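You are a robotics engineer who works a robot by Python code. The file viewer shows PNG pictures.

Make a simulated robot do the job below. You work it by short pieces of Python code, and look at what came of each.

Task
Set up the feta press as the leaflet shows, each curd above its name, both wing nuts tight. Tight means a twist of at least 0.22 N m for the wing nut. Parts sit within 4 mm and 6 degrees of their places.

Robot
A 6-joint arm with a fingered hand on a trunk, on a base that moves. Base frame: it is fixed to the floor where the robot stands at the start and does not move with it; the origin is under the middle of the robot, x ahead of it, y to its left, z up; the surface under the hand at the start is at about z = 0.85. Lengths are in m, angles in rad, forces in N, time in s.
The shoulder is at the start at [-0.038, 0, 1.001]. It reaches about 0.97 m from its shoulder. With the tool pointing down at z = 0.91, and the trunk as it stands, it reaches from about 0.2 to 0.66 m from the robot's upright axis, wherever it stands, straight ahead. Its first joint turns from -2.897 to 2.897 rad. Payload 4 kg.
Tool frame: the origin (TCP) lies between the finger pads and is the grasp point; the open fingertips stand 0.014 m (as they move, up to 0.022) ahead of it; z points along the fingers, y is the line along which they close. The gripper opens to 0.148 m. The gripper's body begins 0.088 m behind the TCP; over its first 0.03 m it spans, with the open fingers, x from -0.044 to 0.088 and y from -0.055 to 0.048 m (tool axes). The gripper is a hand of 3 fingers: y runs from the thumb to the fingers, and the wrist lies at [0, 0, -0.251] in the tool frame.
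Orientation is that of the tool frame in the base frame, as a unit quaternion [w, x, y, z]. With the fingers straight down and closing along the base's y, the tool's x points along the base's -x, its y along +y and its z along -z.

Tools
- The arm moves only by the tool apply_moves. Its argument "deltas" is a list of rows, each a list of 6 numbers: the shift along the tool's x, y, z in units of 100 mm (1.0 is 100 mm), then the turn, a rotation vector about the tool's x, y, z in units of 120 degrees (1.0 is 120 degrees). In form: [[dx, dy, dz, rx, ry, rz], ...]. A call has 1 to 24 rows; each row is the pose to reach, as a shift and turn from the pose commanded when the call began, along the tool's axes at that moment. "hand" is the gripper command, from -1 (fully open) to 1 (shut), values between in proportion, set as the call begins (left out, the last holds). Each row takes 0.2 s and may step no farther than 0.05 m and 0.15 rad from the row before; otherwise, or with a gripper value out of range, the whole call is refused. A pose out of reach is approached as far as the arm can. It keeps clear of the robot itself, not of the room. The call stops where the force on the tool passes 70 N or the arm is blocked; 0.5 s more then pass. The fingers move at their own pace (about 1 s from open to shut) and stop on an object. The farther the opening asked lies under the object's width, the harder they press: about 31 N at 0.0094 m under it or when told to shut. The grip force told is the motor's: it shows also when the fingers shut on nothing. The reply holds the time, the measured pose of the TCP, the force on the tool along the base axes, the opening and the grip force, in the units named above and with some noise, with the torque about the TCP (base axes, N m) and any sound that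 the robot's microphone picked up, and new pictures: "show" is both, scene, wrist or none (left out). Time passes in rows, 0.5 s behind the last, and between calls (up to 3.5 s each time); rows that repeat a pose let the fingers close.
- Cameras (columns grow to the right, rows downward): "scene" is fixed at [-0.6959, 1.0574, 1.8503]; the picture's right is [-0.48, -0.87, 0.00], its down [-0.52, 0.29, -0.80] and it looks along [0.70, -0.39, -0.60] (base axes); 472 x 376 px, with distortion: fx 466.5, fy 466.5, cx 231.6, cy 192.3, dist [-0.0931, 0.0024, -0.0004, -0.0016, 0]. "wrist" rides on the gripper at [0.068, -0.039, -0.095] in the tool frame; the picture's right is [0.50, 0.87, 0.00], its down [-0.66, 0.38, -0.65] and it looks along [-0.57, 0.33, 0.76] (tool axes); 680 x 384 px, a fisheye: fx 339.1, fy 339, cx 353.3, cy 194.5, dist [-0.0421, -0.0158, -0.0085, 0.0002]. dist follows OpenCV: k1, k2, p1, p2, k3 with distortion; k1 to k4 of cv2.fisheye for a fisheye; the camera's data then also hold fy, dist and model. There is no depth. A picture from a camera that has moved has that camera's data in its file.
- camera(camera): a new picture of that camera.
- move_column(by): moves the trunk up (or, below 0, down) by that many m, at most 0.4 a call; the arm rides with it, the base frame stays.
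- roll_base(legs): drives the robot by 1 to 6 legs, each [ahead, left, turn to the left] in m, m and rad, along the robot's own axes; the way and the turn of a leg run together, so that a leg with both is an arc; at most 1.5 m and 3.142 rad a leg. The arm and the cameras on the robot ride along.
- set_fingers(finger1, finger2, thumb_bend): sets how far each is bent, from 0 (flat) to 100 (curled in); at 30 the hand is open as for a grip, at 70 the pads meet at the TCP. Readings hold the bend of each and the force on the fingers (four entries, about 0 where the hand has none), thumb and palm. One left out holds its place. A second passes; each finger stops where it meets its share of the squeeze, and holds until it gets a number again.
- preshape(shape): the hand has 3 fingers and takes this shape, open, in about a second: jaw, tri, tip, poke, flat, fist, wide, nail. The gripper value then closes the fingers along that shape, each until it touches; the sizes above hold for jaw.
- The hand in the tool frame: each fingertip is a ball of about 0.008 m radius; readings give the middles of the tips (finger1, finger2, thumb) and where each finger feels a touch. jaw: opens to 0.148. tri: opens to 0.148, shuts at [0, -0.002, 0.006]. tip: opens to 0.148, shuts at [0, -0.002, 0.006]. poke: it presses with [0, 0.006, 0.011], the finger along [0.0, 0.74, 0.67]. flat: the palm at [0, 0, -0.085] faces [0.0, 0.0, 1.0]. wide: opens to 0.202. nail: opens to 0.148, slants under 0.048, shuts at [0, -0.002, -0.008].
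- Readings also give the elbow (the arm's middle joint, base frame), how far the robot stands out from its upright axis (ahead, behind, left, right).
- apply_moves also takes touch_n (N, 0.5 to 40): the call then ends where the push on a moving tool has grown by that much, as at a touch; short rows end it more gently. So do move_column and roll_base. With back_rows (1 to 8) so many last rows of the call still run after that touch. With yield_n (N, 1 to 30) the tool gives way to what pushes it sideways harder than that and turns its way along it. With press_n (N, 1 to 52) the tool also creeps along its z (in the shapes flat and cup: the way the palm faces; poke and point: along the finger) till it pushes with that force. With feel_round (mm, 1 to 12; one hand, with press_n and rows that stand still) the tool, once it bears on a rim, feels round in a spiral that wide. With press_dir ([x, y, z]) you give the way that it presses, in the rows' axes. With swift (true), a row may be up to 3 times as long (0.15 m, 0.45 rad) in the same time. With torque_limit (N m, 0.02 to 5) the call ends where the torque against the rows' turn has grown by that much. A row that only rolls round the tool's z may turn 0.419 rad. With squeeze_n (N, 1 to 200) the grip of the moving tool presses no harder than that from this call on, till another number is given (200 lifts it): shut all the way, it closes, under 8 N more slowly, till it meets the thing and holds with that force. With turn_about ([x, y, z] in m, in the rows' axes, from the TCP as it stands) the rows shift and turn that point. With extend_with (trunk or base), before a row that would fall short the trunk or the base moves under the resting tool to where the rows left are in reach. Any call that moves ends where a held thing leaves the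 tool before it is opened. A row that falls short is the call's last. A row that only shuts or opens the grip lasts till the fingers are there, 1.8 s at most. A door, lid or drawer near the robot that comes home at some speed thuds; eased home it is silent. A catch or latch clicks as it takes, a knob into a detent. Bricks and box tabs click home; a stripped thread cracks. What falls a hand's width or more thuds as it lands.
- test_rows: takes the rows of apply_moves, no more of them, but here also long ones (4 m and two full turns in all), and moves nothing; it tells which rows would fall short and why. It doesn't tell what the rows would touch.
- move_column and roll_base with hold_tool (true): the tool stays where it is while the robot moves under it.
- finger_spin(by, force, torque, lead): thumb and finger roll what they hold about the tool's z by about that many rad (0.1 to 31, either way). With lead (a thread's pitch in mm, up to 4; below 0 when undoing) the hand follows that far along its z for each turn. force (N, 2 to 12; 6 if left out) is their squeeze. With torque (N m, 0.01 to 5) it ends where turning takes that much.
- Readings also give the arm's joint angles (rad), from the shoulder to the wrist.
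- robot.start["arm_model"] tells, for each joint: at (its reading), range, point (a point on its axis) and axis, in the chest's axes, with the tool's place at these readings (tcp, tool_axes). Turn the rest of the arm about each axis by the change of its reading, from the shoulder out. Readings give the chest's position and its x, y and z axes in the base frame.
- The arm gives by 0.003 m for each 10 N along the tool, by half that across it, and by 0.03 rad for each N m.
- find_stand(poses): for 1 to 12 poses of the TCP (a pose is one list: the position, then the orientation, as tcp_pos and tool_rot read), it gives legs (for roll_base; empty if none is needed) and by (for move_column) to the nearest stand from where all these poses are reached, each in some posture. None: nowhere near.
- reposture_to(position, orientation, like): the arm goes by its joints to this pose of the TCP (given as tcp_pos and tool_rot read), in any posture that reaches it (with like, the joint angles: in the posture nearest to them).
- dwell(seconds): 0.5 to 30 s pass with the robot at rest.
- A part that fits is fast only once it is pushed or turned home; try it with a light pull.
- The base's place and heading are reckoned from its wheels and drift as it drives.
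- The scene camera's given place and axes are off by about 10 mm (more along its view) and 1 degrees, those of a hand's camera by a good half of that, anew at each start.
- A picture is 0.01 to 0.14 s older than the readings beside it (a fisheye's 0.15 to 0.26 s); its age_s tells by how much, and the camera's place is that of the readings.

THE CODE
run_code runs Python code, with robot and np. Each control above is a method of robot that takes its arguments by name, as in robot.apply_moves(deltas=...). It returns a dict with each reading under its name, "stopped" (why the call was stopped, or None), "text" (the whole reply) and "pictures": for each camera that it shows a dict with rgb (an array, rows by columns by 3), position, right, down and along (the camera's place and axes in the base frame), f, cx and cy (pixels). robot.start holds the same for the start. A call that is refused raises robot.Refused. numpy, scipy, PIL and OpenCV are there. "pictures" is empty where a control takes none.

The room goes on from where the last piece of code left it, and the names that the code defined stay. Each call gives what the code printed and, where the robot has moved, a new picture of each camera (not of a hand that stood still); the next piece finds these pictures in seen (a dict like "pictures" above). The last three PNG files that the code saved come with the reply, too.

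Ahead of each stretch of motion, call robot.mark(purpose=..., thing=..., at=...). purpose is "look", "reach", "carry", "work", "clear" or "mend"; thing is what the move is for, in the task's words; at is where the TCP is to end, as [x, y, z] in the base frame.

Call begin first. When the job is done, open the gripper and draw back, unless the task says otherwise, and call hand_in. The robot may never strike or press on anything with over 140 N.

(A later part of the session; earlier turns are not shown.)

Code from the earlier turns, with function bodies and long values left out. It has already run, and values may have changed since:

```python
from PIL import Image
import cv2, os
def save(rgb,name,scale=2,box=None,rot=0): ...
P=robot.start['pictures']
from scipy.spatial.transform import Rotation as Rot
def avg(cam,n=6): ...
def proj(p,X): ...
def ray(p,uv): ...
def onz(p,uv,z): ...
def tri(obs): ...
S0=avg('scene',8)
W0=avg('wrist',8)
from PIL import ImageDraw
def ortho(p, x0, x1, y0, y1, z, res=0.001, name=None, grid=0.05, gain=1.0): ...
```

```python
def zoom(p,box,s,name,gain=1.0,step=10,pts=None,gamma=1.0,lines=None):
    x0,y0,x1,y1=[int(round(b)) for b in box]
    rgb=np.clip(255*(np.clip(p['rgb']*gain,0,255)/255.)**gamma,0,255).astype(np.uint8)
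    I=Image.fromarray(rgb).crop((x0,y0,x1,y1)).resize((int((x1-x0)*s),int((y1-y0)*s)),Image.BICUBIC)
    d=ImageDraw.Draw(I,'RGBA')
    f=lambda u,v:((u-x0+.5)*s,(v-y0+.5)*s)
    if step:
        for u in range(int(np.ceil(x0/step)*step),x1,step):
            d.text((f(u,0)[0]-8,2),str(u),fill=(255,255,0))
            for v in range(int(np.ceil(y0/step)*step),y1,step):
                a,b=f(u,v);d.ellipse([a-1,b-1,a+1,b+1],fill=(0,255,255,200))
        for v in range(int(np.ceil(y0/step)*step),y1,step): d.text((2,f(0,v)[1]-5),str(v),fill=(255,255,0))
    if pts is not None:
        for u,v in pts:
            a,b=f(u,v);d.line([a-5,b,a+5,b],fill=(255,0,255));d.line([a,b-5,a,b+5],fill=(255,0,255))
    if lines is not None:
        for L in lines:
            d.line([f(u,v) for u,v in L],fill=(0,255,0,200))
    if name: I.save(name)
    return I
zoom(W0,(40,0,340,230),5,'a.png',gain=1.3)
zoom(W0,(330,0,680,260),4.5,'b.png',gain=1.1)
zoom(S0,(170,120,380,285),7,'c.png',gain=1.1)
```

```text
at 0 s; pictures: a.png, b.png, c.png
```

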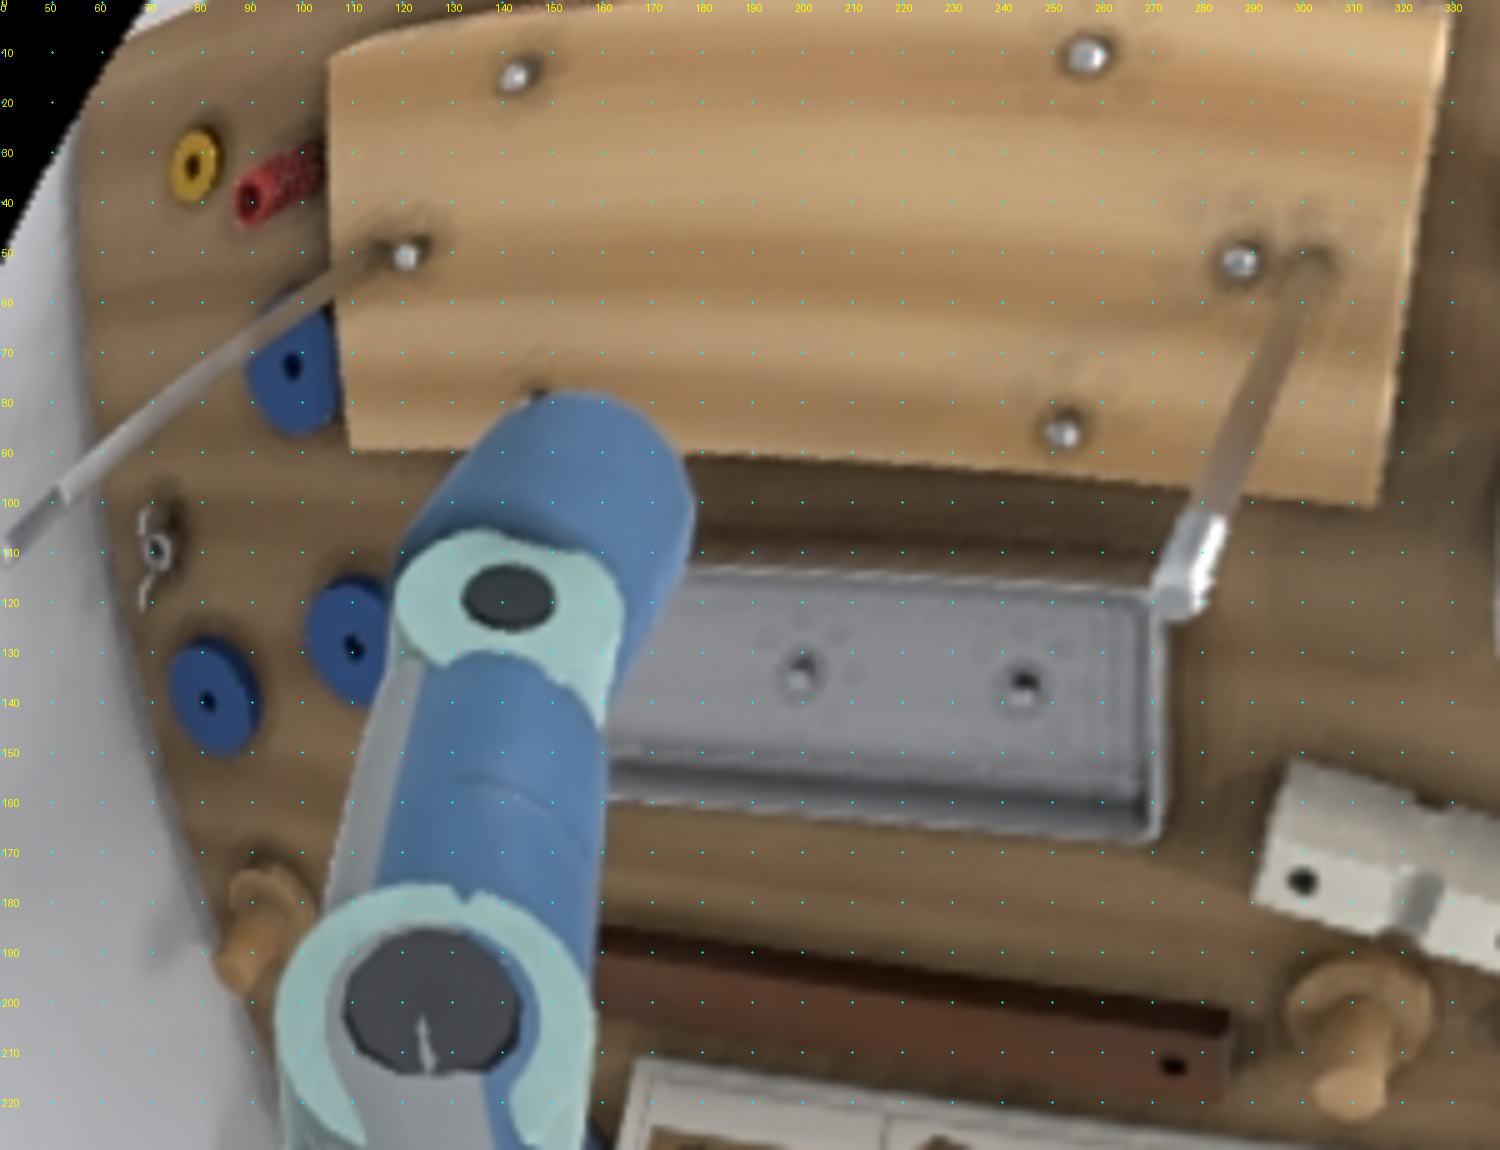

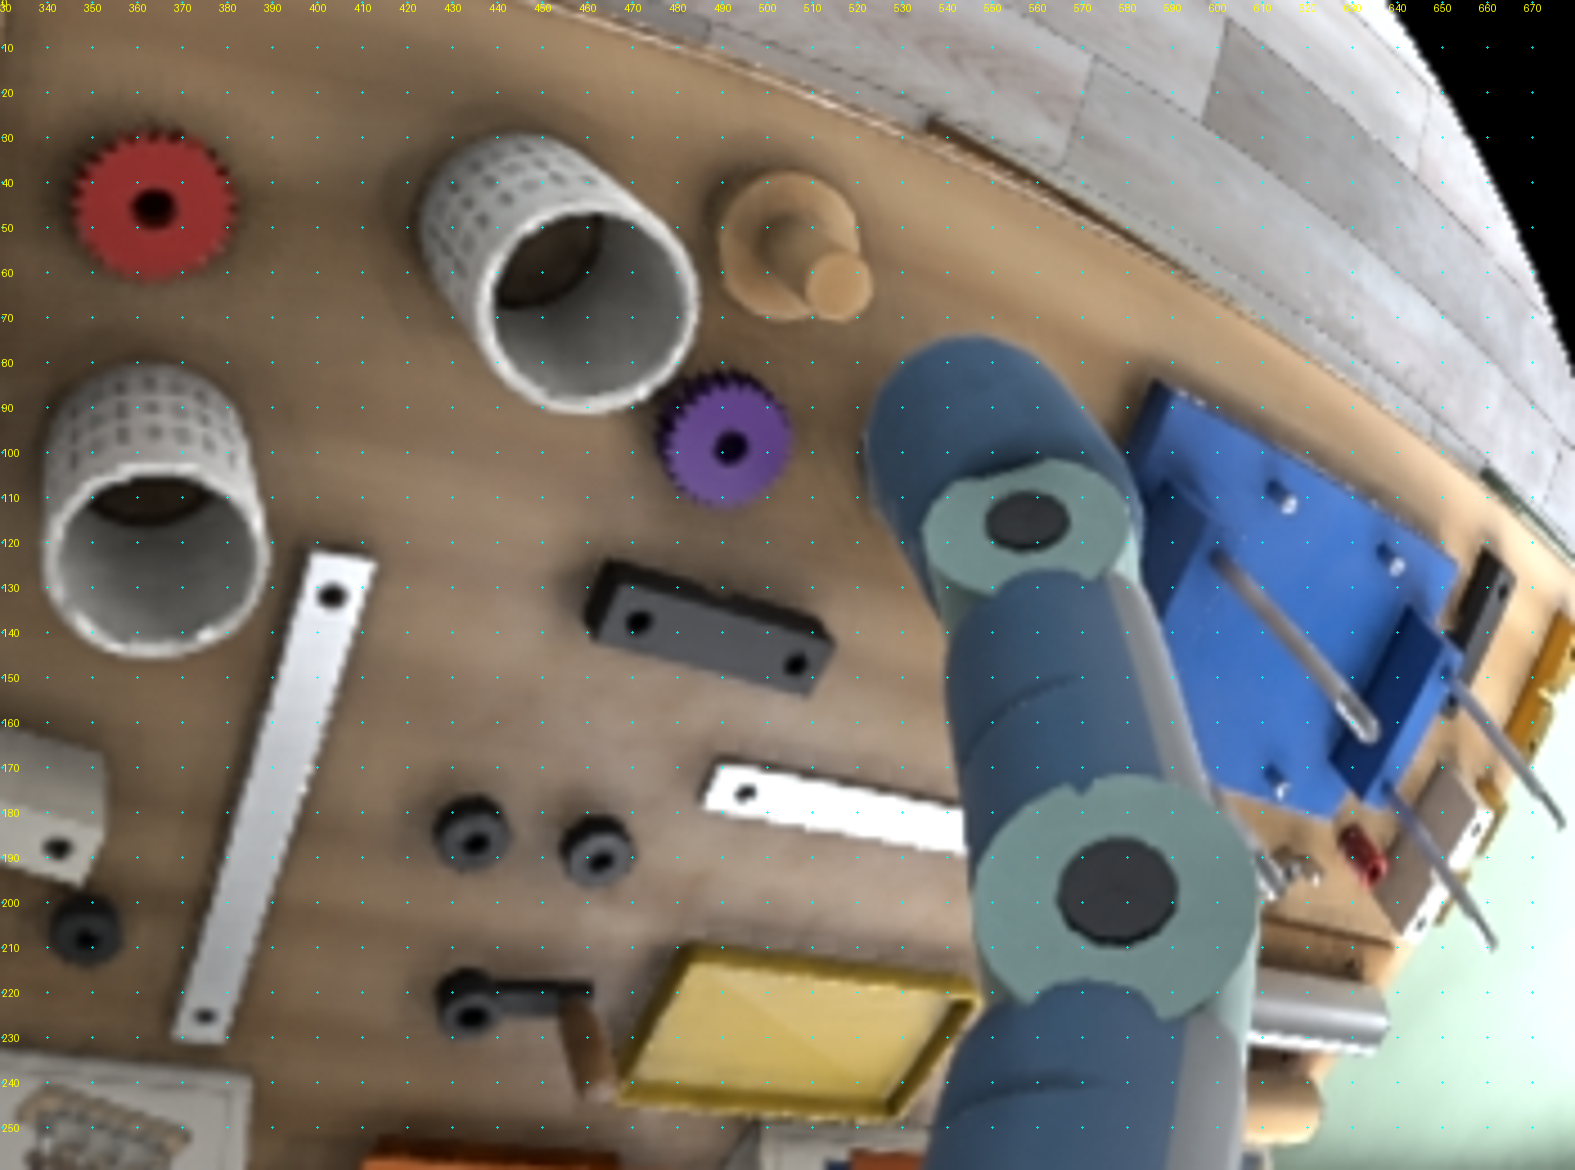

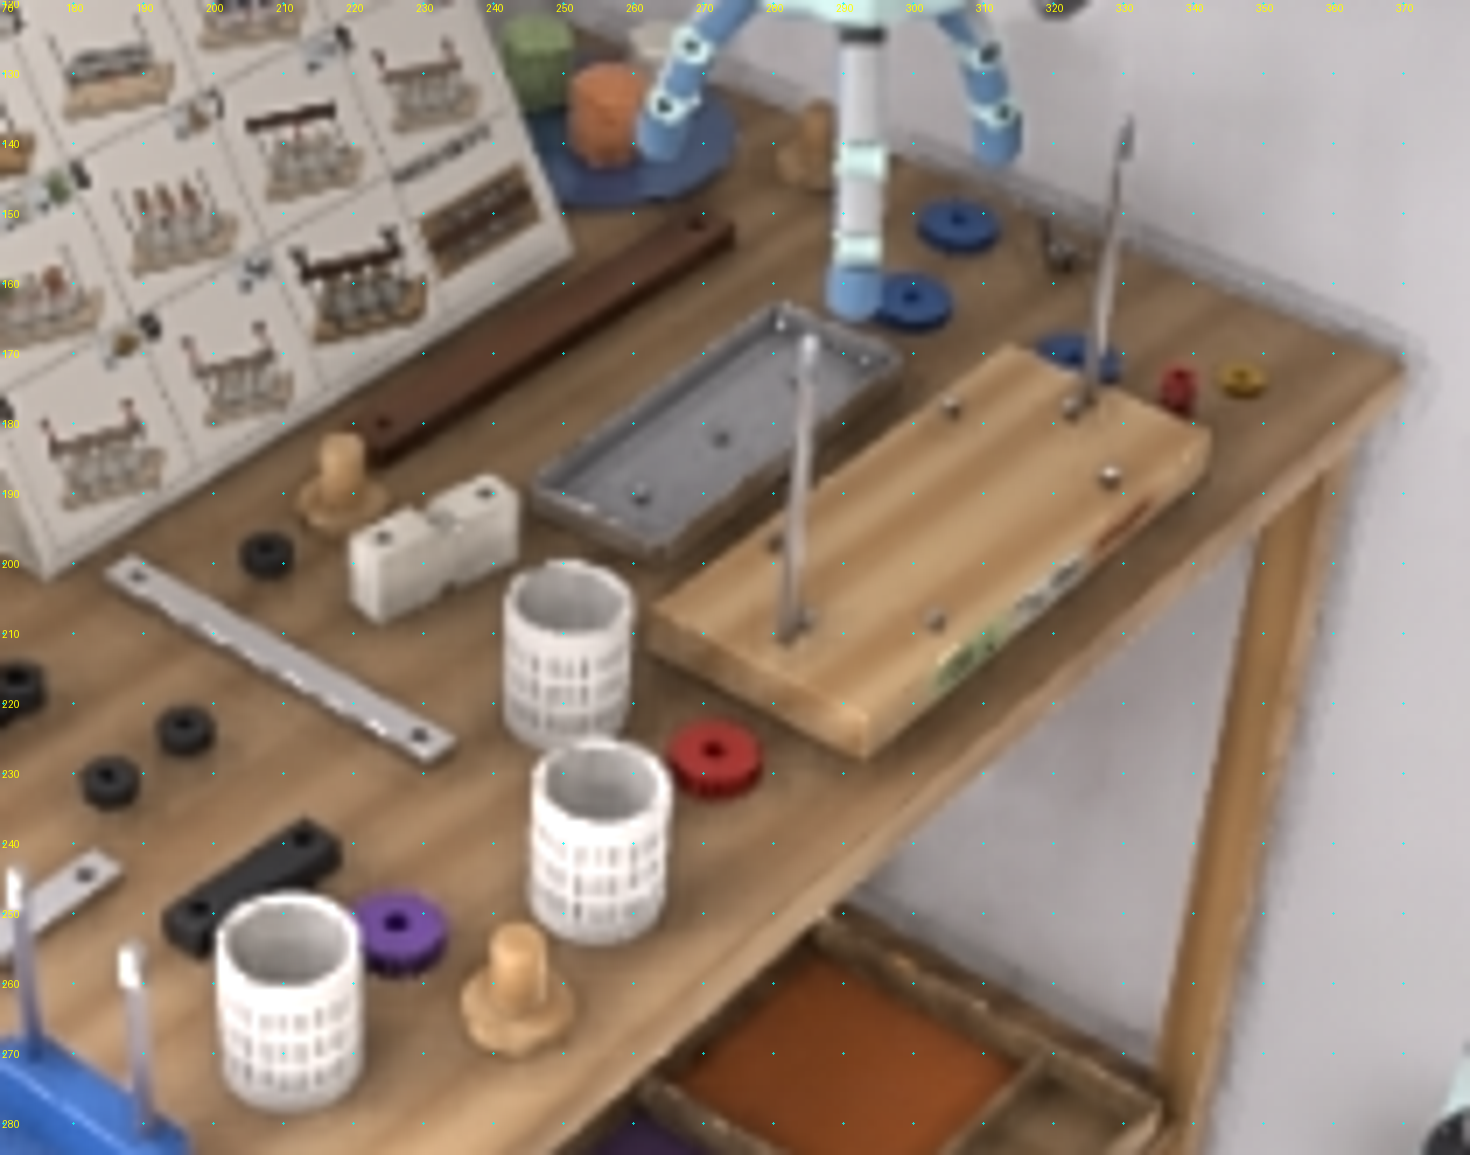

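```python
from scipy.optimize import least_squares
def q2R(q): return Rot.from_quat([q[1],q[2],q[3],q[0]]).as_matrix()
def R2q(R):
    q=Rot.from_matrix(R).as_quat();return [q[3],q[0],q[1],q[2]]
st=robot.start
W0['tcp']=np.array(st['tcp_pos']);W0['R']=q2R(st['tool_rot'])
Cw=lambda p:np.stack([p['right'],p['down'],p['along']],1)
CT=W0['R'].T@Cw(W0); cT=W0['R'].T@(W0['position']-W0['tcp'])
print(CT.T,cT)
oW={'washR':(77.9,32.5),'slvR':(89.1,39.7),'dA':(97.9,72.7),'dB':(110.1,128.9),'dC':(81.1,139.7),'barL':(274.1,212.5),'wbR':(299.7,175.7),'bBL':(315.3,100.7),'bBR':(109.5,89.1),'bFR':(104.9,11.1),'f1':(309.5,218.1),'rodL':(274.7,120.5),'rodR':(41.1,109.9),
'gR':(363.5,45.5),'gP':(491.9,98.8),'bk1':(471.3,137.5),'bk2':(506.2,147.1),'s1a':(403.3,131.9),'s1b':(375.1,225.3),'s2a':(495.3,175.7),'n1':(435.3,186.8),'n2':(462.8,190.6),'n3':(348.6,208.2),'wbL':(342.4,187.9),'crank':(433.9,225.5),'f2':(515.7,63.3),'slvL':(635.3,192.6)}
oS={'washR':(346.9,173.4),'slvR':(338.2,173.2),'dA':(323.1,170.4),'dB':(299.8,161.9),'dC':(306.4,150.8),'barL':(224.1,179.9),'barR':(269.1,151.5),'wbR':(238.9,189.9),'wbL':(224.2,196.4),'bBL':(262.6,206.4),'bBR':(314.1,168.5),'bFR':(342.5,180.9),'bFL':(293.2,221.2),'gR':(271.5,226.6),'gP':(226.1,251.2),'bk1':(212.6,239.2),'bk2':(197.9,249.4),'s1a':(229.4,224.5),'s1b':(189.1,201.8),'s2a':(181.6,244.4),'n1':(195.9,222.9),'n2':(184.9,230.2),'n3':(207.5,197.8),'crank':(171.8,216.4),'f1':(218.4,182.8),'f2':(243.5,253.4),'rodL':(285.1,167.8),'rodR':(330.9,136.6),'slvL':(87.6,318.8)}
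def corrS(p,x):
    q=dict(p);C=Rot.from_rotvec(x[3:6]).as_matrix()@Cw(p)
    q['position']=p['position']+x[:3];q['right'],q['down'],q['along']=C.T
    return q
def corrW(p,x,e=None):
    q=dict(p);C0=Cw(p);R=C0@CT.T;t=p['position']-R@cT
    if e is not None:
        R=Rot.from_rotvec(e[3:6]).as_matrix()@R;t=t+e[:3]
    C=R@Rot.from_rotvec(x[3:6]).as_matrix()@CT
    q['position']=t+R@(cT+x[:3]);q['right'],q['down'],q['along']=C.T
    return q
names=[k for k in oW if k in oS]
X0=np.array([tri([(S0,oS[k]),(W0,oW[k])])[0] for k in names])
tipsB=W0['tcp']+np.array(st['fingertips'])@W0['R'].T
tipS=np.array([(291.6,162.1),(263.9,139.5),(311.9,140.4)])
print('tips scene',proj(S0,tipsB),'tips wrist',proj(W0,tipsB))
eq=[['s1a','s1b','s2a'],['n1','n2','n3'],['dA','dB','dC'],['bBL','bBR','bFR'],['f1','f2'],['rodL','rodR'],['slvL','slvR'],['gR','gP'],['bk1','bk2'],['wbL','wbR']]
def res(v):
    s=corrS(S0,v[:6]);w=corrW(W0,v[6:12]);X=v[12:].reshape(-1,3)
    r=[(proj(s,X)-np.array([oS[k] for k in names])).ravel()/0.35,(proj(w,X)-np.array([oW[k] for k in names])).ravel()/0.4,
       v[:3]/0.01,v[3:6]/0.012,v[6:9]/0.004,v[9:12]/0.007,(proj(s,tipsB)-tipS).ravel()/0.8]
    for g in eq:
        z=np.array([X[names.index(k),2] for k in g]);r.append((z-z.mean())/0.0005)
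    return np.concatenate(r)
sol=least_squares(res,np.r_[np.zeros(12),X0.ravel()],loss='soft_l1',x_scale=0.01)
print(sol.cost,sol.x[:12]);xS=sol.x[:6];xW=sol.x[6:12]
LM={k:x for k,x in zip(names,sol.x[12:].reshape(-1,3))}
for k in names: print(k,LM[k],np.round(proj(corrS(S0,xS),LM[k])[0]-oS[k],1),np.round(proj(corrW(W0,xW),LM[k])[0]-oW[k],1))
```

```text
[[ 0.5018  0.865  -0.0005]
 [-0.6551  0.3798 -0.6532]
 [-0.5648  0.328   0.7573]] [ 0.0647 -0.0377 -0.0941]
tips scene [[292.3041 156.1864]
 [264.5925 133.4963]
 [312.5565 133.9579]] tips wrist [[553.87    82.0826]
 [353.8516 292.5226]
 [153.3774  83.3321]]
6.549237527523289 [-0.0021 -0.0001 -0.0055 -0.0155 -0.0099  0.0049  0.0041 -0.0038  0.0008 -0.0064  0.0036  0.0032]
washR [ 0.3951 -0.0606  0.8588] [ 0.1 -0.1] [0.1 0. ]
slvR [ 0.3899 -0.0093  0.8787] [ 0.1 -0.1] [0.1 0. ]
dA [0.4495 0.0138 0.8629] [0.1 0.1] [0.  0.1]
dB [0.5449 0.0574 0.8628] [-0.  -0.2] [ 0.  -0.1]
dC [ 0.6013 -0.0176  0.8629] [0.2 0. ] [0.1 0.1]
barL [0.5685 0.3853 0.8659] [0.  0.1] [-0.  0.]
wbR [0.4564 0.3864 0.8916] [-0.1 -0. ] [-0.  -0.1]
bBL [0.3461 0.3559 0.8826] [-0.  -0.1] [ 0. -0.]
bBR [0.455  0.0584 0.8826] [-0.3  0. ] [-0.1 -0.1]
bFR [0.3366 0.015  0.8826] [0.  0.1] [-0.  0.]
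f1 [0.522  0.4327 0.8959] [0.1 0.2] [-0.   0.1]
rodL [0.2953 0.3145 1.0544] [-0.1 -0.1] [-0. -0.]
rodR [0.3871 0.0595 1.0544] [-0.4  0.2] [-0.2 -0. ]
gR [0.2586 0.3744 0.8648] [0.1 0. ] [0.  0.1]
gP [0.226  0.5604 0.8648] [-0.  0.] [-0. -0.]
bk1 [0.2907 0.5736 0.8678] [0.1 0.2] [-0.   0.1]
bk2 [0.2718 0.634  0.8677] [-0.1 -0.2] [ 0.  -0.1]
s1a [0.3396 0.4873 0.8585] [-0.   0.1] [-0.  0.]
s1b [0.5169 0.5521 0.8585] [-0.  -0.2] [ 0.1 -0.1]
s2a [0.3252 0.6654 0.8585] [-0.1 -0.1] [-0.  -0.1]
n1 [0.3917 0.5848 0.8656] [-0.2 -0. ] [-0.1 -0.1]
n2 [0.3749 0.6311 0.8655] [ 0.1 -0. ] [0. 0.]
n3 [0.4983 0.4889 0.8655] [ 0.  -0.1] [ 0. -0.]
wbL [0.4465 0.4497 0.8916] [ 0. -0.] [0. 0.]
crank [0.4628 0.6403 0.864 ] [-0.1 -0.1] [ 0.  -0.1]
f2 [0.164  0.5354 0.8959] [0. 0.] [-0.  0.]
slvL [0.1544 1.0053 0.8787] [0.1 0.2] [-0.   0.2]
at 0 s; pictures: none, as the robot has not moved
```

```python
S=corrS(S0,xS);W=corrW(W0,xW)
ortho(S,0.22,0.85,-0.15,0.5,0.868,0.0005,'a.png',gain=1.2)
ortho(W,0.22,0.85,-0.15,0.5,0.868,0.0005,'b.png',gain=1.3)
ortho(S,-0.6,1.0,-0.8,1.2,0.0,0.0015,'c.png',grid=0.1)
print('tips wrist',proj(W,tipsB))
print(onz(S,[(370,172),(290,246),(140,372),(0,322),(252,124)],0.853))
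dn=[0,0,1,0]
for P_ in ([0.45,0.23,0.87],[0.60,-0.018,0.86],[0.66,0.03,0.88],[0.72,0.13,0.89],[0.78,0.15,0.89],[0.154,1.005,0.87],[0.37,0.92,0.86],[0.164,0.535,0.88],[0.17,0.64,0.9]):
    r=robot.find_stand(poses=[P_+dn]);print(P_,r['text'])
```

```text
tips wrist [[552.2846  95.3028]
 [355.6666 298.775 ]
 [156.5914  98.4746]]
[[ 0.3662 -0.155   0.853 ]
 [ 0.1628  0.3662  0.853 ]
 [-0.0388  0.9356  0.853 ]
 [ 0.2738  1.2182  0.853 ]
 [ 0.926   0.0512  0.853 ]]
[0.45, 0.23, 0.87] legs: []
by: 0.0
[0.6, -0.018, 0.86] legs: [[0.075, 0.075, 0.0]]
by: 0.0
[0.66, 0.03, 0.88] legs: [[0.15, 0.075, 0.0]]
by: 0.1
[0.72, 0.13, 0.89] legs: [[0.15, 0.075, 0.0]]
by: 0.1
[0.78, 0.15, 0.89] legs: [[0.15, 0.075, 0.0]]
by: 0.1
[0.154, 1.005, 0.87] legs: [[-0.075, 0.525, 0.0]]
by: 0.0
[0.37, 0.92, 0.86] legs: [[0.0, 0.525, 0.0]]
by: 0.1
[0.164, 0.535, 0.88] legs: []
by: 0.1
[0.17, 0.64, 0.9] legs: [[0.0, 0.15, 0.0]]
by: 0.0
at 0 s; pictures: scene, wrist, a.png, b.png, c.png
```

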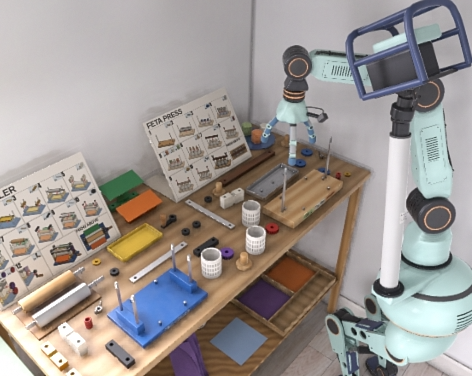

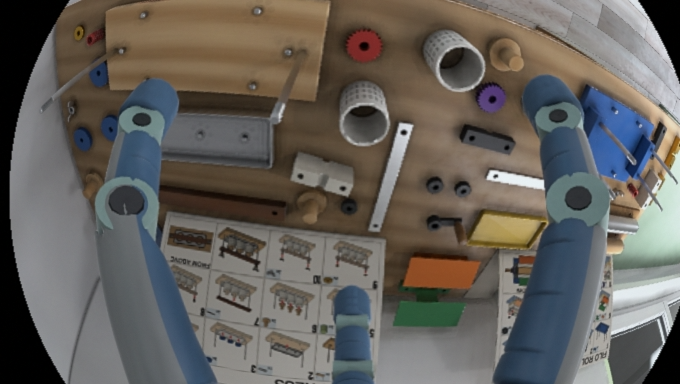

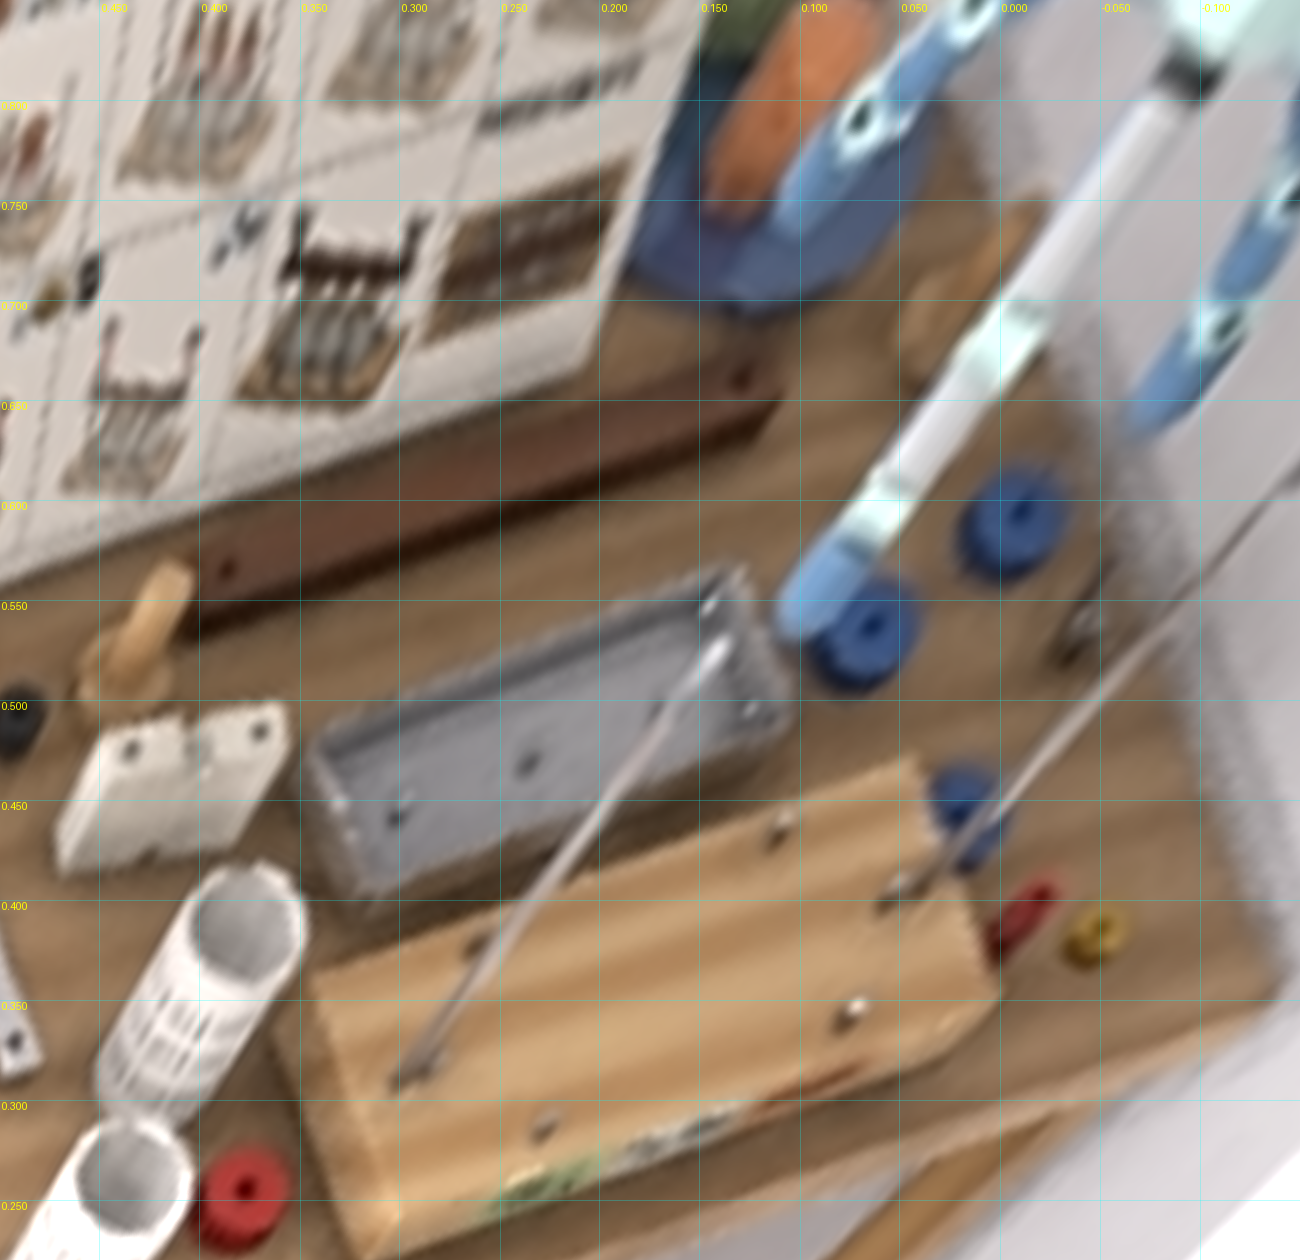

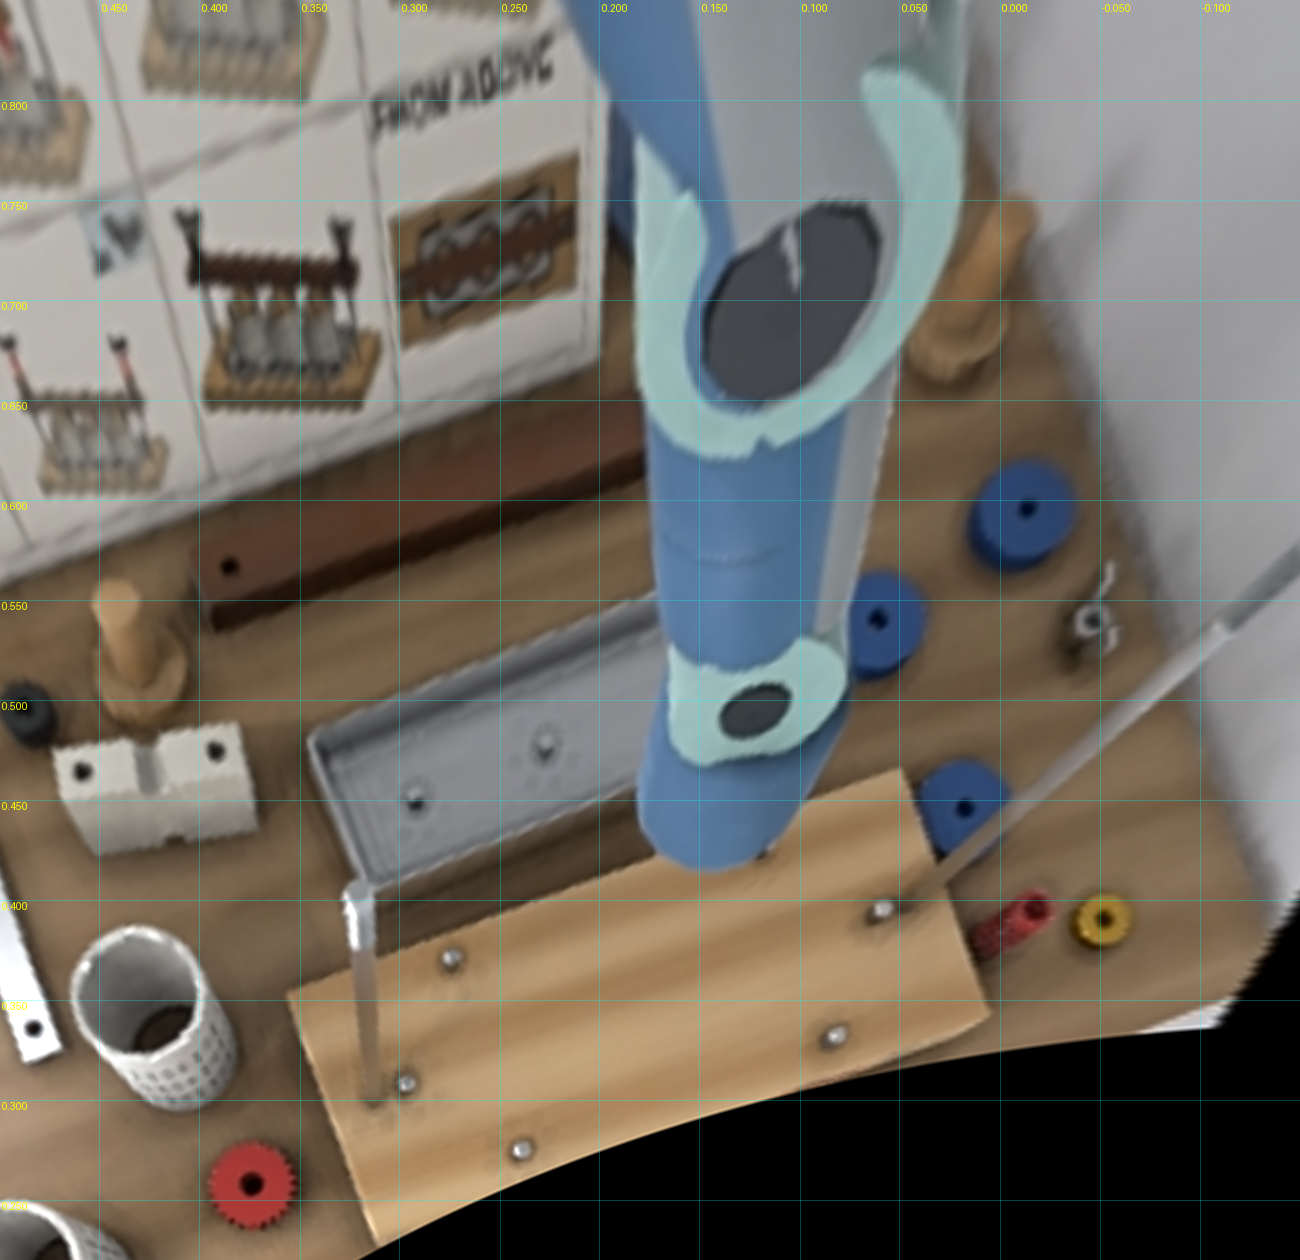

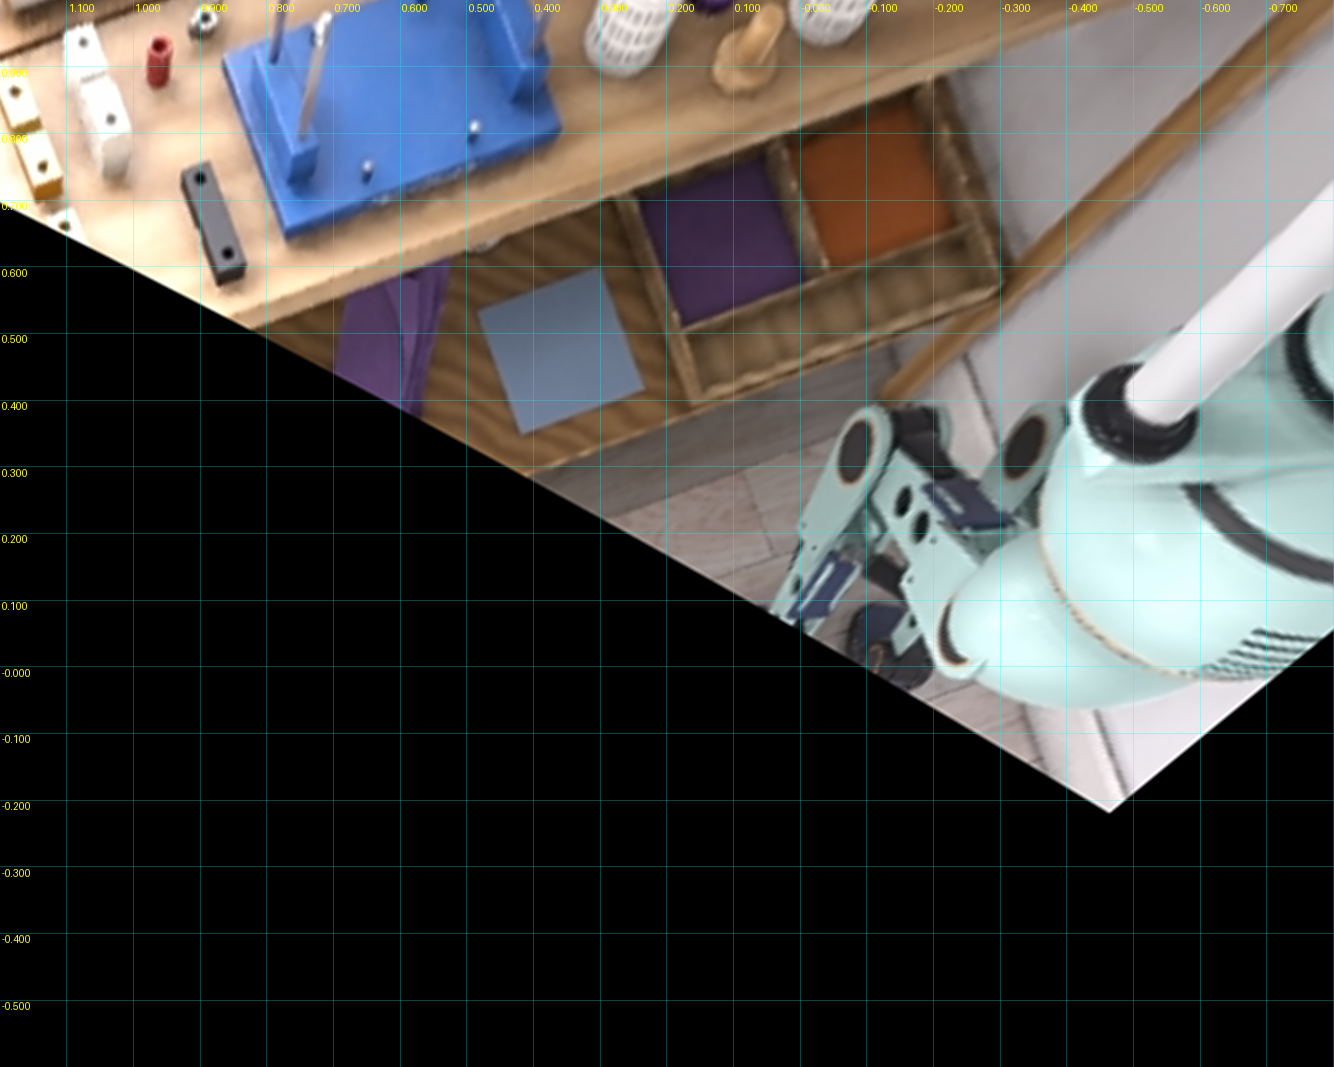

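```python
TH=np.radians(20.2);U=np.array([np.cos(TH),np.sin(TH),0]);V=np.array([-np.sin(TH),np.cos(TH),0]);Z=np.array([0,0,1.])
uv=lambda X:np.array([X@U,X@V,X[2]])
Rdn=np.diag([-1.,1,-1])
def Rp(psi,lean=0,laz=0):
    R=Rot.from_euler('z',psi,degrees=True).as_matrix()@Rdn
    if lean:
        ax=np.array([np.sin(np.radians(laz)),-np.cos(np.radians(laz)),0])
        R=Rot.from_rotvec(ax*np.radians(lean)).as_matrix()@R
    return R
CMD={'p':np.array(st['tcp_pos']),'R':Rp(0)}
def row(p,R,base=None):
    b=base or CMD
    return list(np.r_[b['R'].T@(np.asarray(p)-b['p'])/0.1,Rot.from_matrix(b['R'].T@R).as_rotvec()/np.radians(120)])
for px in [(373,285),(326,322),(385,130),(346,40),(380,310),(372,300)]:
    r=ray(S,px)[0];h=r[:2]/np.linalg.norm(r[:2]);n=np.array([-h[1],h[0]]);d=S['position'][:2]@n
    t=-(S['position'][:2]@h)/np.linalg.norm(r[:2])
    print(px,'extent',round(d,3),'az',np.degrees(np.arctan2(n[1],n[0])).round(),'z',(S['position']+t*r)[2].round(3))
for p_,R_ in [([0.6,-0.018,0.875],Rp(-10)),([0.64,0.02,0.89],Rp(-10)),([0.685,0.02,0.89],Rp(-10)),([0.75,0.125,0.9],Rp(-10)),([0.82,0.15,0.9],Rp(-10)),([0.82,0.15,0.9],Rp(-10,30,10)),([0.18,0.65,0.91],Rp(20)),([0.365,0.125,0.9],Rp(-10))]:
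    r=robot.test_rows(deltas=[row([0.4,0.2,1.12],Rp(-10)),row(p_,R_)]);print(p_,r['text'])
zoom(S0,(225,105,300,165),16,'a.png',gain=1.3)
zoom(S0,(300,180,472,376),6,'b.png')
```

```text
(373, 285) extent 0.076 az 37.0 z 0.604
(326, 322) extent 0.213 az 43.0 z 0.353
(385, 130) extent 0.156 az 41.0 z 1.22
(346, 40) extent 0.301 az 47.0 z 1.472
(380, 310) extent 0.027 az 35.0 z 0.489
(372, 300) extent 0.065 az 36.0 z 0.528
[0.6, -0.018, 0.875] every row is in reach
fingertips at the last pose, as now bent (base frame): [[0.538, 0.035, 0.869], [0.678, 0.01, 0.869], [0.587, -0.098, 0.869]]
[0.64, 0.02, 0.89] every row is in reach
fingertips at the last pose, as now bent (base frame): [[0.578, 0.073, 0.884], [0.718, 0.048, 0.884], [0.627, -0.06, 0.884]]
[0.685, 0.02, 0.89] would fall short: row 2 (row 2: the arm is stretched; short by 0.023 m and 0.0 rad; the last pose is in reach with the trunk moved by 0.1 m; with extend_with the robot looks for a place from which the rows are in reach)
fingertips at the last pose, as now bent (base frame): [[0.623, 0.073, 0.884], [0.763, 0.048, 0.884], [0.672, -0.06, 0.884]]
[0.75, 0.125, 0.9] would fall short: row 2 (row 2: the arm is stretched; short by 0.138 m and 0.0 rad; no clear posture reaches the last pose from here; it does with the base 0.2 m ahead and 0.0 to the left; with extend_with the robot looks for a place from which the rows are in reach)
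fingertips at the last pose, as now bent (base frame): [[0.688, 0.178, 0.894], [0.828, 0.153, 0.894], [0.737, 0.045, 0.894]]
[0.82, 0.15, 0.9] would fall short: row 2 (row 2: the arm is stretched; short by 0.232 m and 0.0 rad; no clear posture reaches the last pose from here; it does with the base 0.2 m ahead and 0.0 to the left and the trunk moved by 0.15; with extend_with the robot looks for a place from which the rows are in reach)
fingertips at the last pose, as now bent (base frame): [[0.758, 0.203, 0.894], [0.898, 0.178, 0.894], [0.807, 0.07, 0.894]]
[0.82, 0.15, 0.9] would fall short: row 2 (row 2: the arm is stretched; short by 0.066 m and 0.07 rad; the last pose is in reach with the trunk moved by 0.15 m; with extend_with the robot looks for a place from which the rows are in reach)
fingertips at the last pose, as now bent (base frame): [[0.768, 0.205, 0.868], [0.89, 0.177, 0.935], [0.813, 0.071, 0.88]]
[0.18, 0.65, 0.91] every row is in reach
fingertips at the last pose, as now bent (base frame): [[0.1, 0.665, 0.904], [0.234, 0.713, 0.904], [0.209, 0.573, 0.904]]
[0.365, 0.125, 0.9] every row is in reach
fingertips at the last pose, as now bent (base frame): [[0.303, 0.178, 0.894], [0.443, 0.153, 0.894], [0.352, 0.045, 0.894]]
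at 0 s; pictures: scene, wrist, a.png, b.png
```

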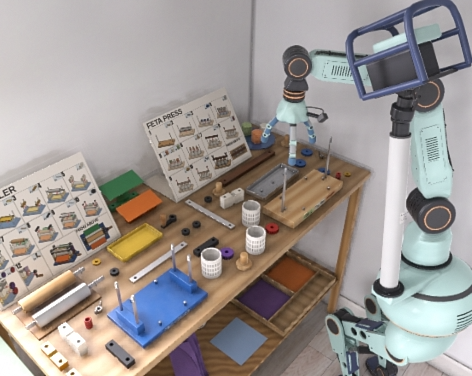

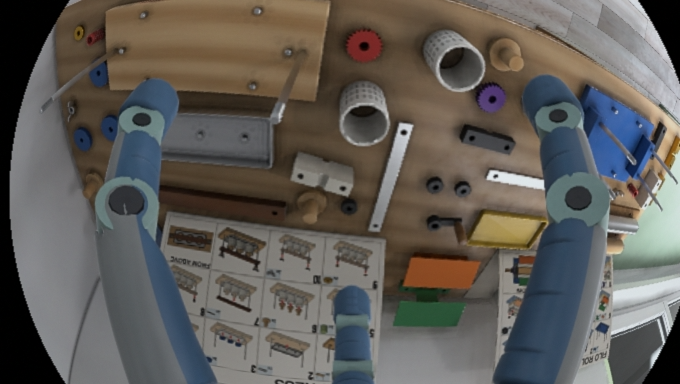

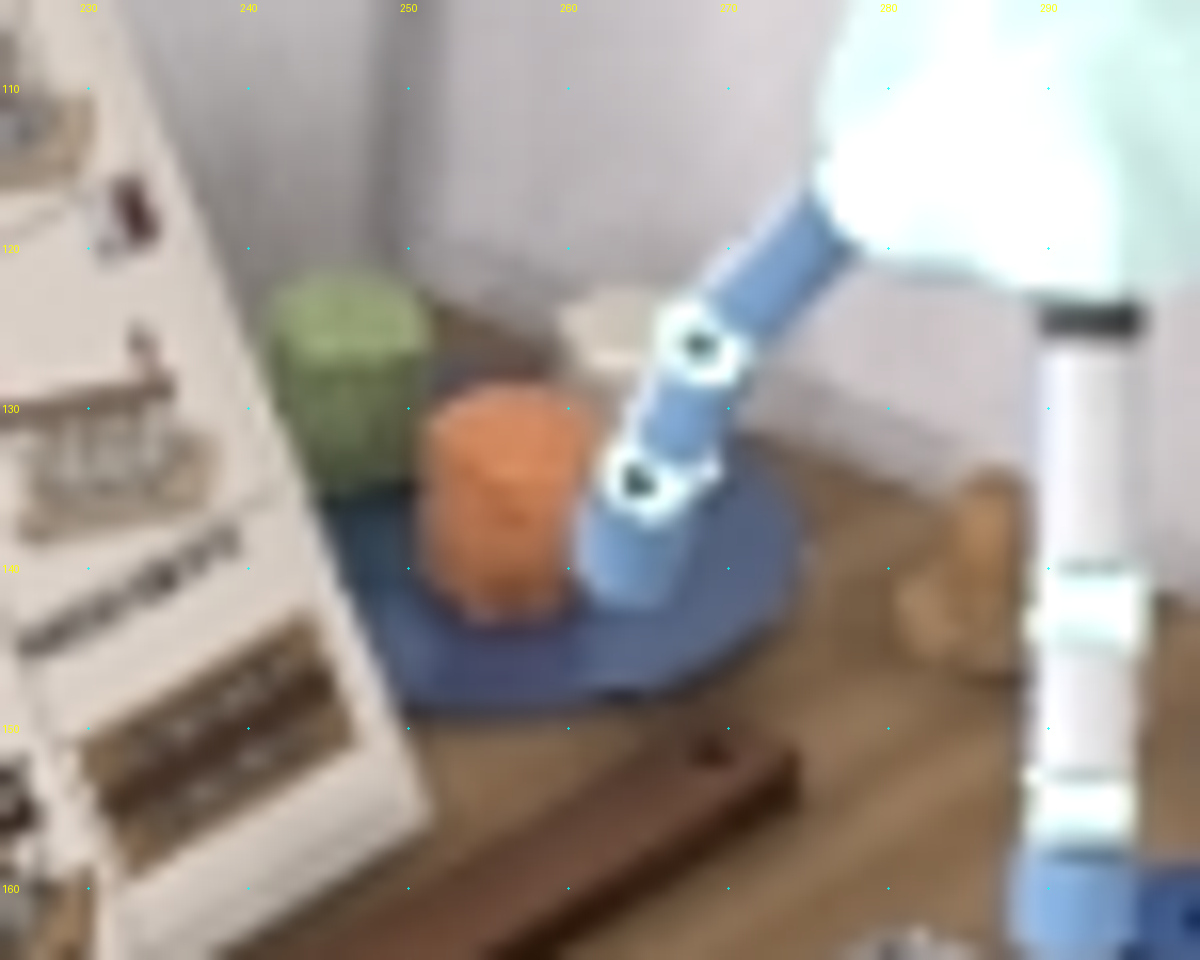

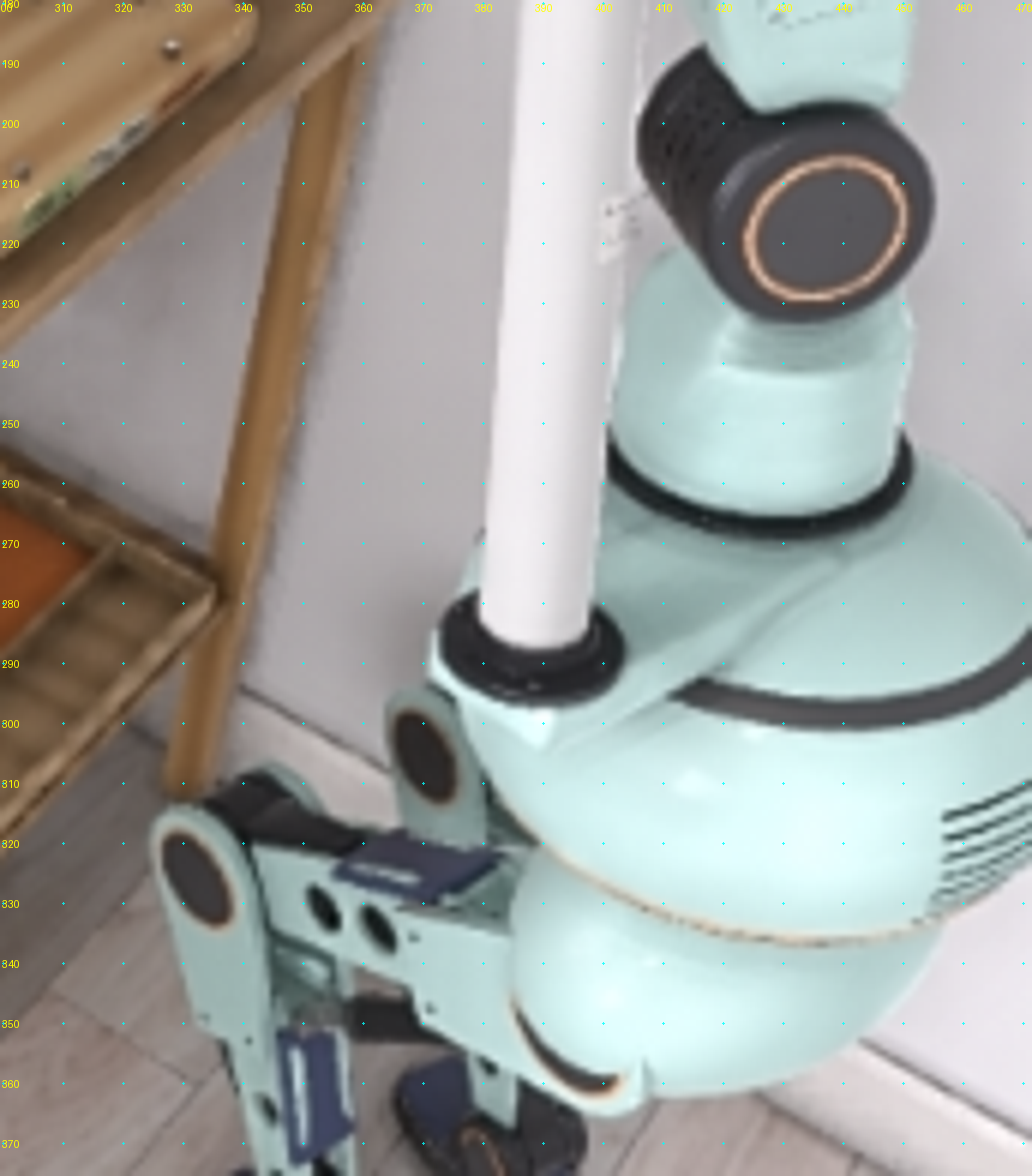

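```python
from scipy.spatial.transform import Slerp
LOG=[]
def plan(wps,step=0.042,acc=0.016,rstep=0.14,rnd=0.04,end=None,base=None):
    """wps: list of (p,R or None); smooth rows from the commanded pose"""
    b=base or CMD
    Ps=[b['p']]+[np.asarray(w[0],float) for w in wps]
    Rs=[b['R']]
    for w in wps: Rs.append(Rs[-1] if w[1] is None else w[1])
    k=step/rstep
    L=[max(np.linalg.norm(Ps[i+1]-Ps[i]),k*Rot.from_matrix(Rs[i].T@Rs[i+1]).magnitude(),1e-6) for i in range(len(wps))]
    s=np.r_[0,np.cumsum(L)];tot=s[-1]
    sl=Slerp(s,Rot.from_matrix(np.array(Rs)));Ps=np.array(Ps)
    def pos(t):
        for i in range(1,len(wps)):
            r=min(rnd,L[i-1]/2,L[i]/2)
            if abs(t-s[i])<r:
                a=Ps[i]+(Ps[i-1]-Ps[i])*r/L[i-1];c=Ps[i]+(Ps[i+1]-Ps[i])*r/L[i];w=(t-s[i]+r)/(2*r)
                return (1-w)**2*a+2*w*(1-w)*Ps[i]+w*w*c
        return np.array([np.interp(t,s,Ps[:,j]) for j in range(3)])
    e=end or acc
    for n in range(1,200):
        v=np.array([min(step,acc*(i+1),e*(n-i)) for i in range(n)])
        if v.sum()>=tot-1e-9: break
    ts=np.minimum(np.cumsum(v*tot/v.sum()),tot)
    return [(pos(t),sl([t]).as_matrix()[0]) for t in ts]
def info(r):
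    R=q2R(r['tool_rot']);dr=Rot.from_matrix(R@CMD['R'].T).as_rotvec()
    print('t',r['t'],'stop:',r['stopped'],'| tcp',r['tcp_pos'],'d_mm',np.round((np.array(r['tcp_pos'])-CMD['p'])*1000,1),'drot',np.round(dr,4),'F',r['wrist_force'],'M',r['moment'],'w',r['width'],'gf',r['finger_force'],r['finger forces'])
    extra=[l for l in r['text'].split('\n') if l.split(':')[0] not in ('t','tcp_pos','tool_rot','wrist_force','moment','width','finger_force','shape','bend','finger forces','fingertips','joint angles','elbow','trunk travel left (down, up)','robot x, y, heading','stands out','chest position','chest axes')]
    if extra: print('   ',extra)
def run(poses,hold=0,quiet=False,**kw):
    global LAST
    poses=list(poses)+[poses[-1]]*hold
    while poses:
        ch,poses=poses[:24],poses[24:]
        r=robot.apply_moves(deltas=[row(p,R) for p,R in ch],**kw);LAST=r;LOG.append(r['text'])
        if r['stopped'] or 'press_n' in kw or 'yield_n' in kw:
            CMD['p']=np.array(r['tcp_pos'])
            i=np.argmin([np.linalg.norm(p-CMD['p'])+0.1*Rot.from_matrix(R.T@q2R(r['tool_rot'])).magnitude() for p,R in ch]);CMD['R']=ch[i][1]
            if not quiet: info(r)
            return r
        CMD['p'],CMD['R']=ch[-1][0].copy(),ch[-1][1].copy()
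    if not quiet: info(r)
    return r
def go(wps,step=0.042,acc=0.016,rnd=0.04,end=None,hold=0,**kw):
    return run(plan(wps,step,acc,0.14,rnd,end),hold=hold,**kw)
def test(wps):
    print(robot.test_rows(deltas=[row(p,R) for p,R in wps])['text'].split('\n')[0])
def mark(pu,th,at): robot.mark(purpose=pu,thing=th,at=[round(float(a),4) for a in at])
VIEWS={'W0':W0}
def look(name,n=4):
    p=avg('wrist',n);p['cmd']=dict(CMD);p['tips']=np.array(LAST['fingertips']);VIEWS[name]=p;return corrW(p,xW)
def dirv(a): return np.array([np.cos(np.radians(a)),np.sin(np.radians(a)),0])
trayC=np.array([0.485,0.2235,0.868]);ta=22.4
g=trayC-0.0168*dirv(ta)
mark('reach','drip tray',[g[0],g[1],0.872])
r=go([([0.42,0.245,1.14],Rp(-6)),([g[0],g[1],1.0],Rp(ta-30))],rnd=0.07)
print(r['text'])
w=look('W1')
zoom(w,(0,0,680,384),2.3,'a.png',gain=1.3,step=20)
```

```text
t 2.7 stop: None | tcp [0.4683, 0.2195, 0.9994] d_mm [-1.2  2.4 -0.6] drot [ 0.0001  0.002  -0.0014] F [0.1, 0.5, 1.4] M [0.01, -0.02, 0.0] w 0.148 gf 0.0 [0.0, 0.0, 0.0, 0.1, 0.0, 0.0]
    ["joints allow a turn about the tool's z of: [3.84, -1.92]"]
t: 2.7
tcp_pos: [0.4683, 0.2195, 0.9994]
tool_rot: [-0.001, 0.067, 0.998, 0.0]
wrist_force: [0.1, 0.5, 1.4]
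moment: [0.01, -0.02, 0.0]
width: 0.148
finger_force: 0.0
shape: jaw
bend: [30.0, 30.0, 30.0]
finger forces: [0.0, 0.0, 0.0, 0.1, 0.0, 0.0]
fingertips: [[0.0714, 0.0411, 0.0064], [-0.0708, 0.0413, 0.0062], [-0.0005, -0.082, 0.0061]]
joint angles: [-0.452, 0.314, 0.0, 1.37, -0.087, 1.283, -0.969]
elbow: [0.1616, 0.0667, 1.3112]
joints allow a turn about the tool's z of: [3.84, -1.92]
trunk travel left (down, up): [-0.15, 0.167]
robot x, y, heading: [-0.0004, -0.002, -0.001]
stands out: [0.556, 0.316, 0.329, 0.26]
chest position: [-0.066, 0.0005, 1.0051]
chest axes: [[0.9806, 0.0, -0.1959], [0.0, 1.0, 0.0], [0.1959, 0.0, 0.9806]]
at 3 s; pictures: scene, wrist, a.png
```

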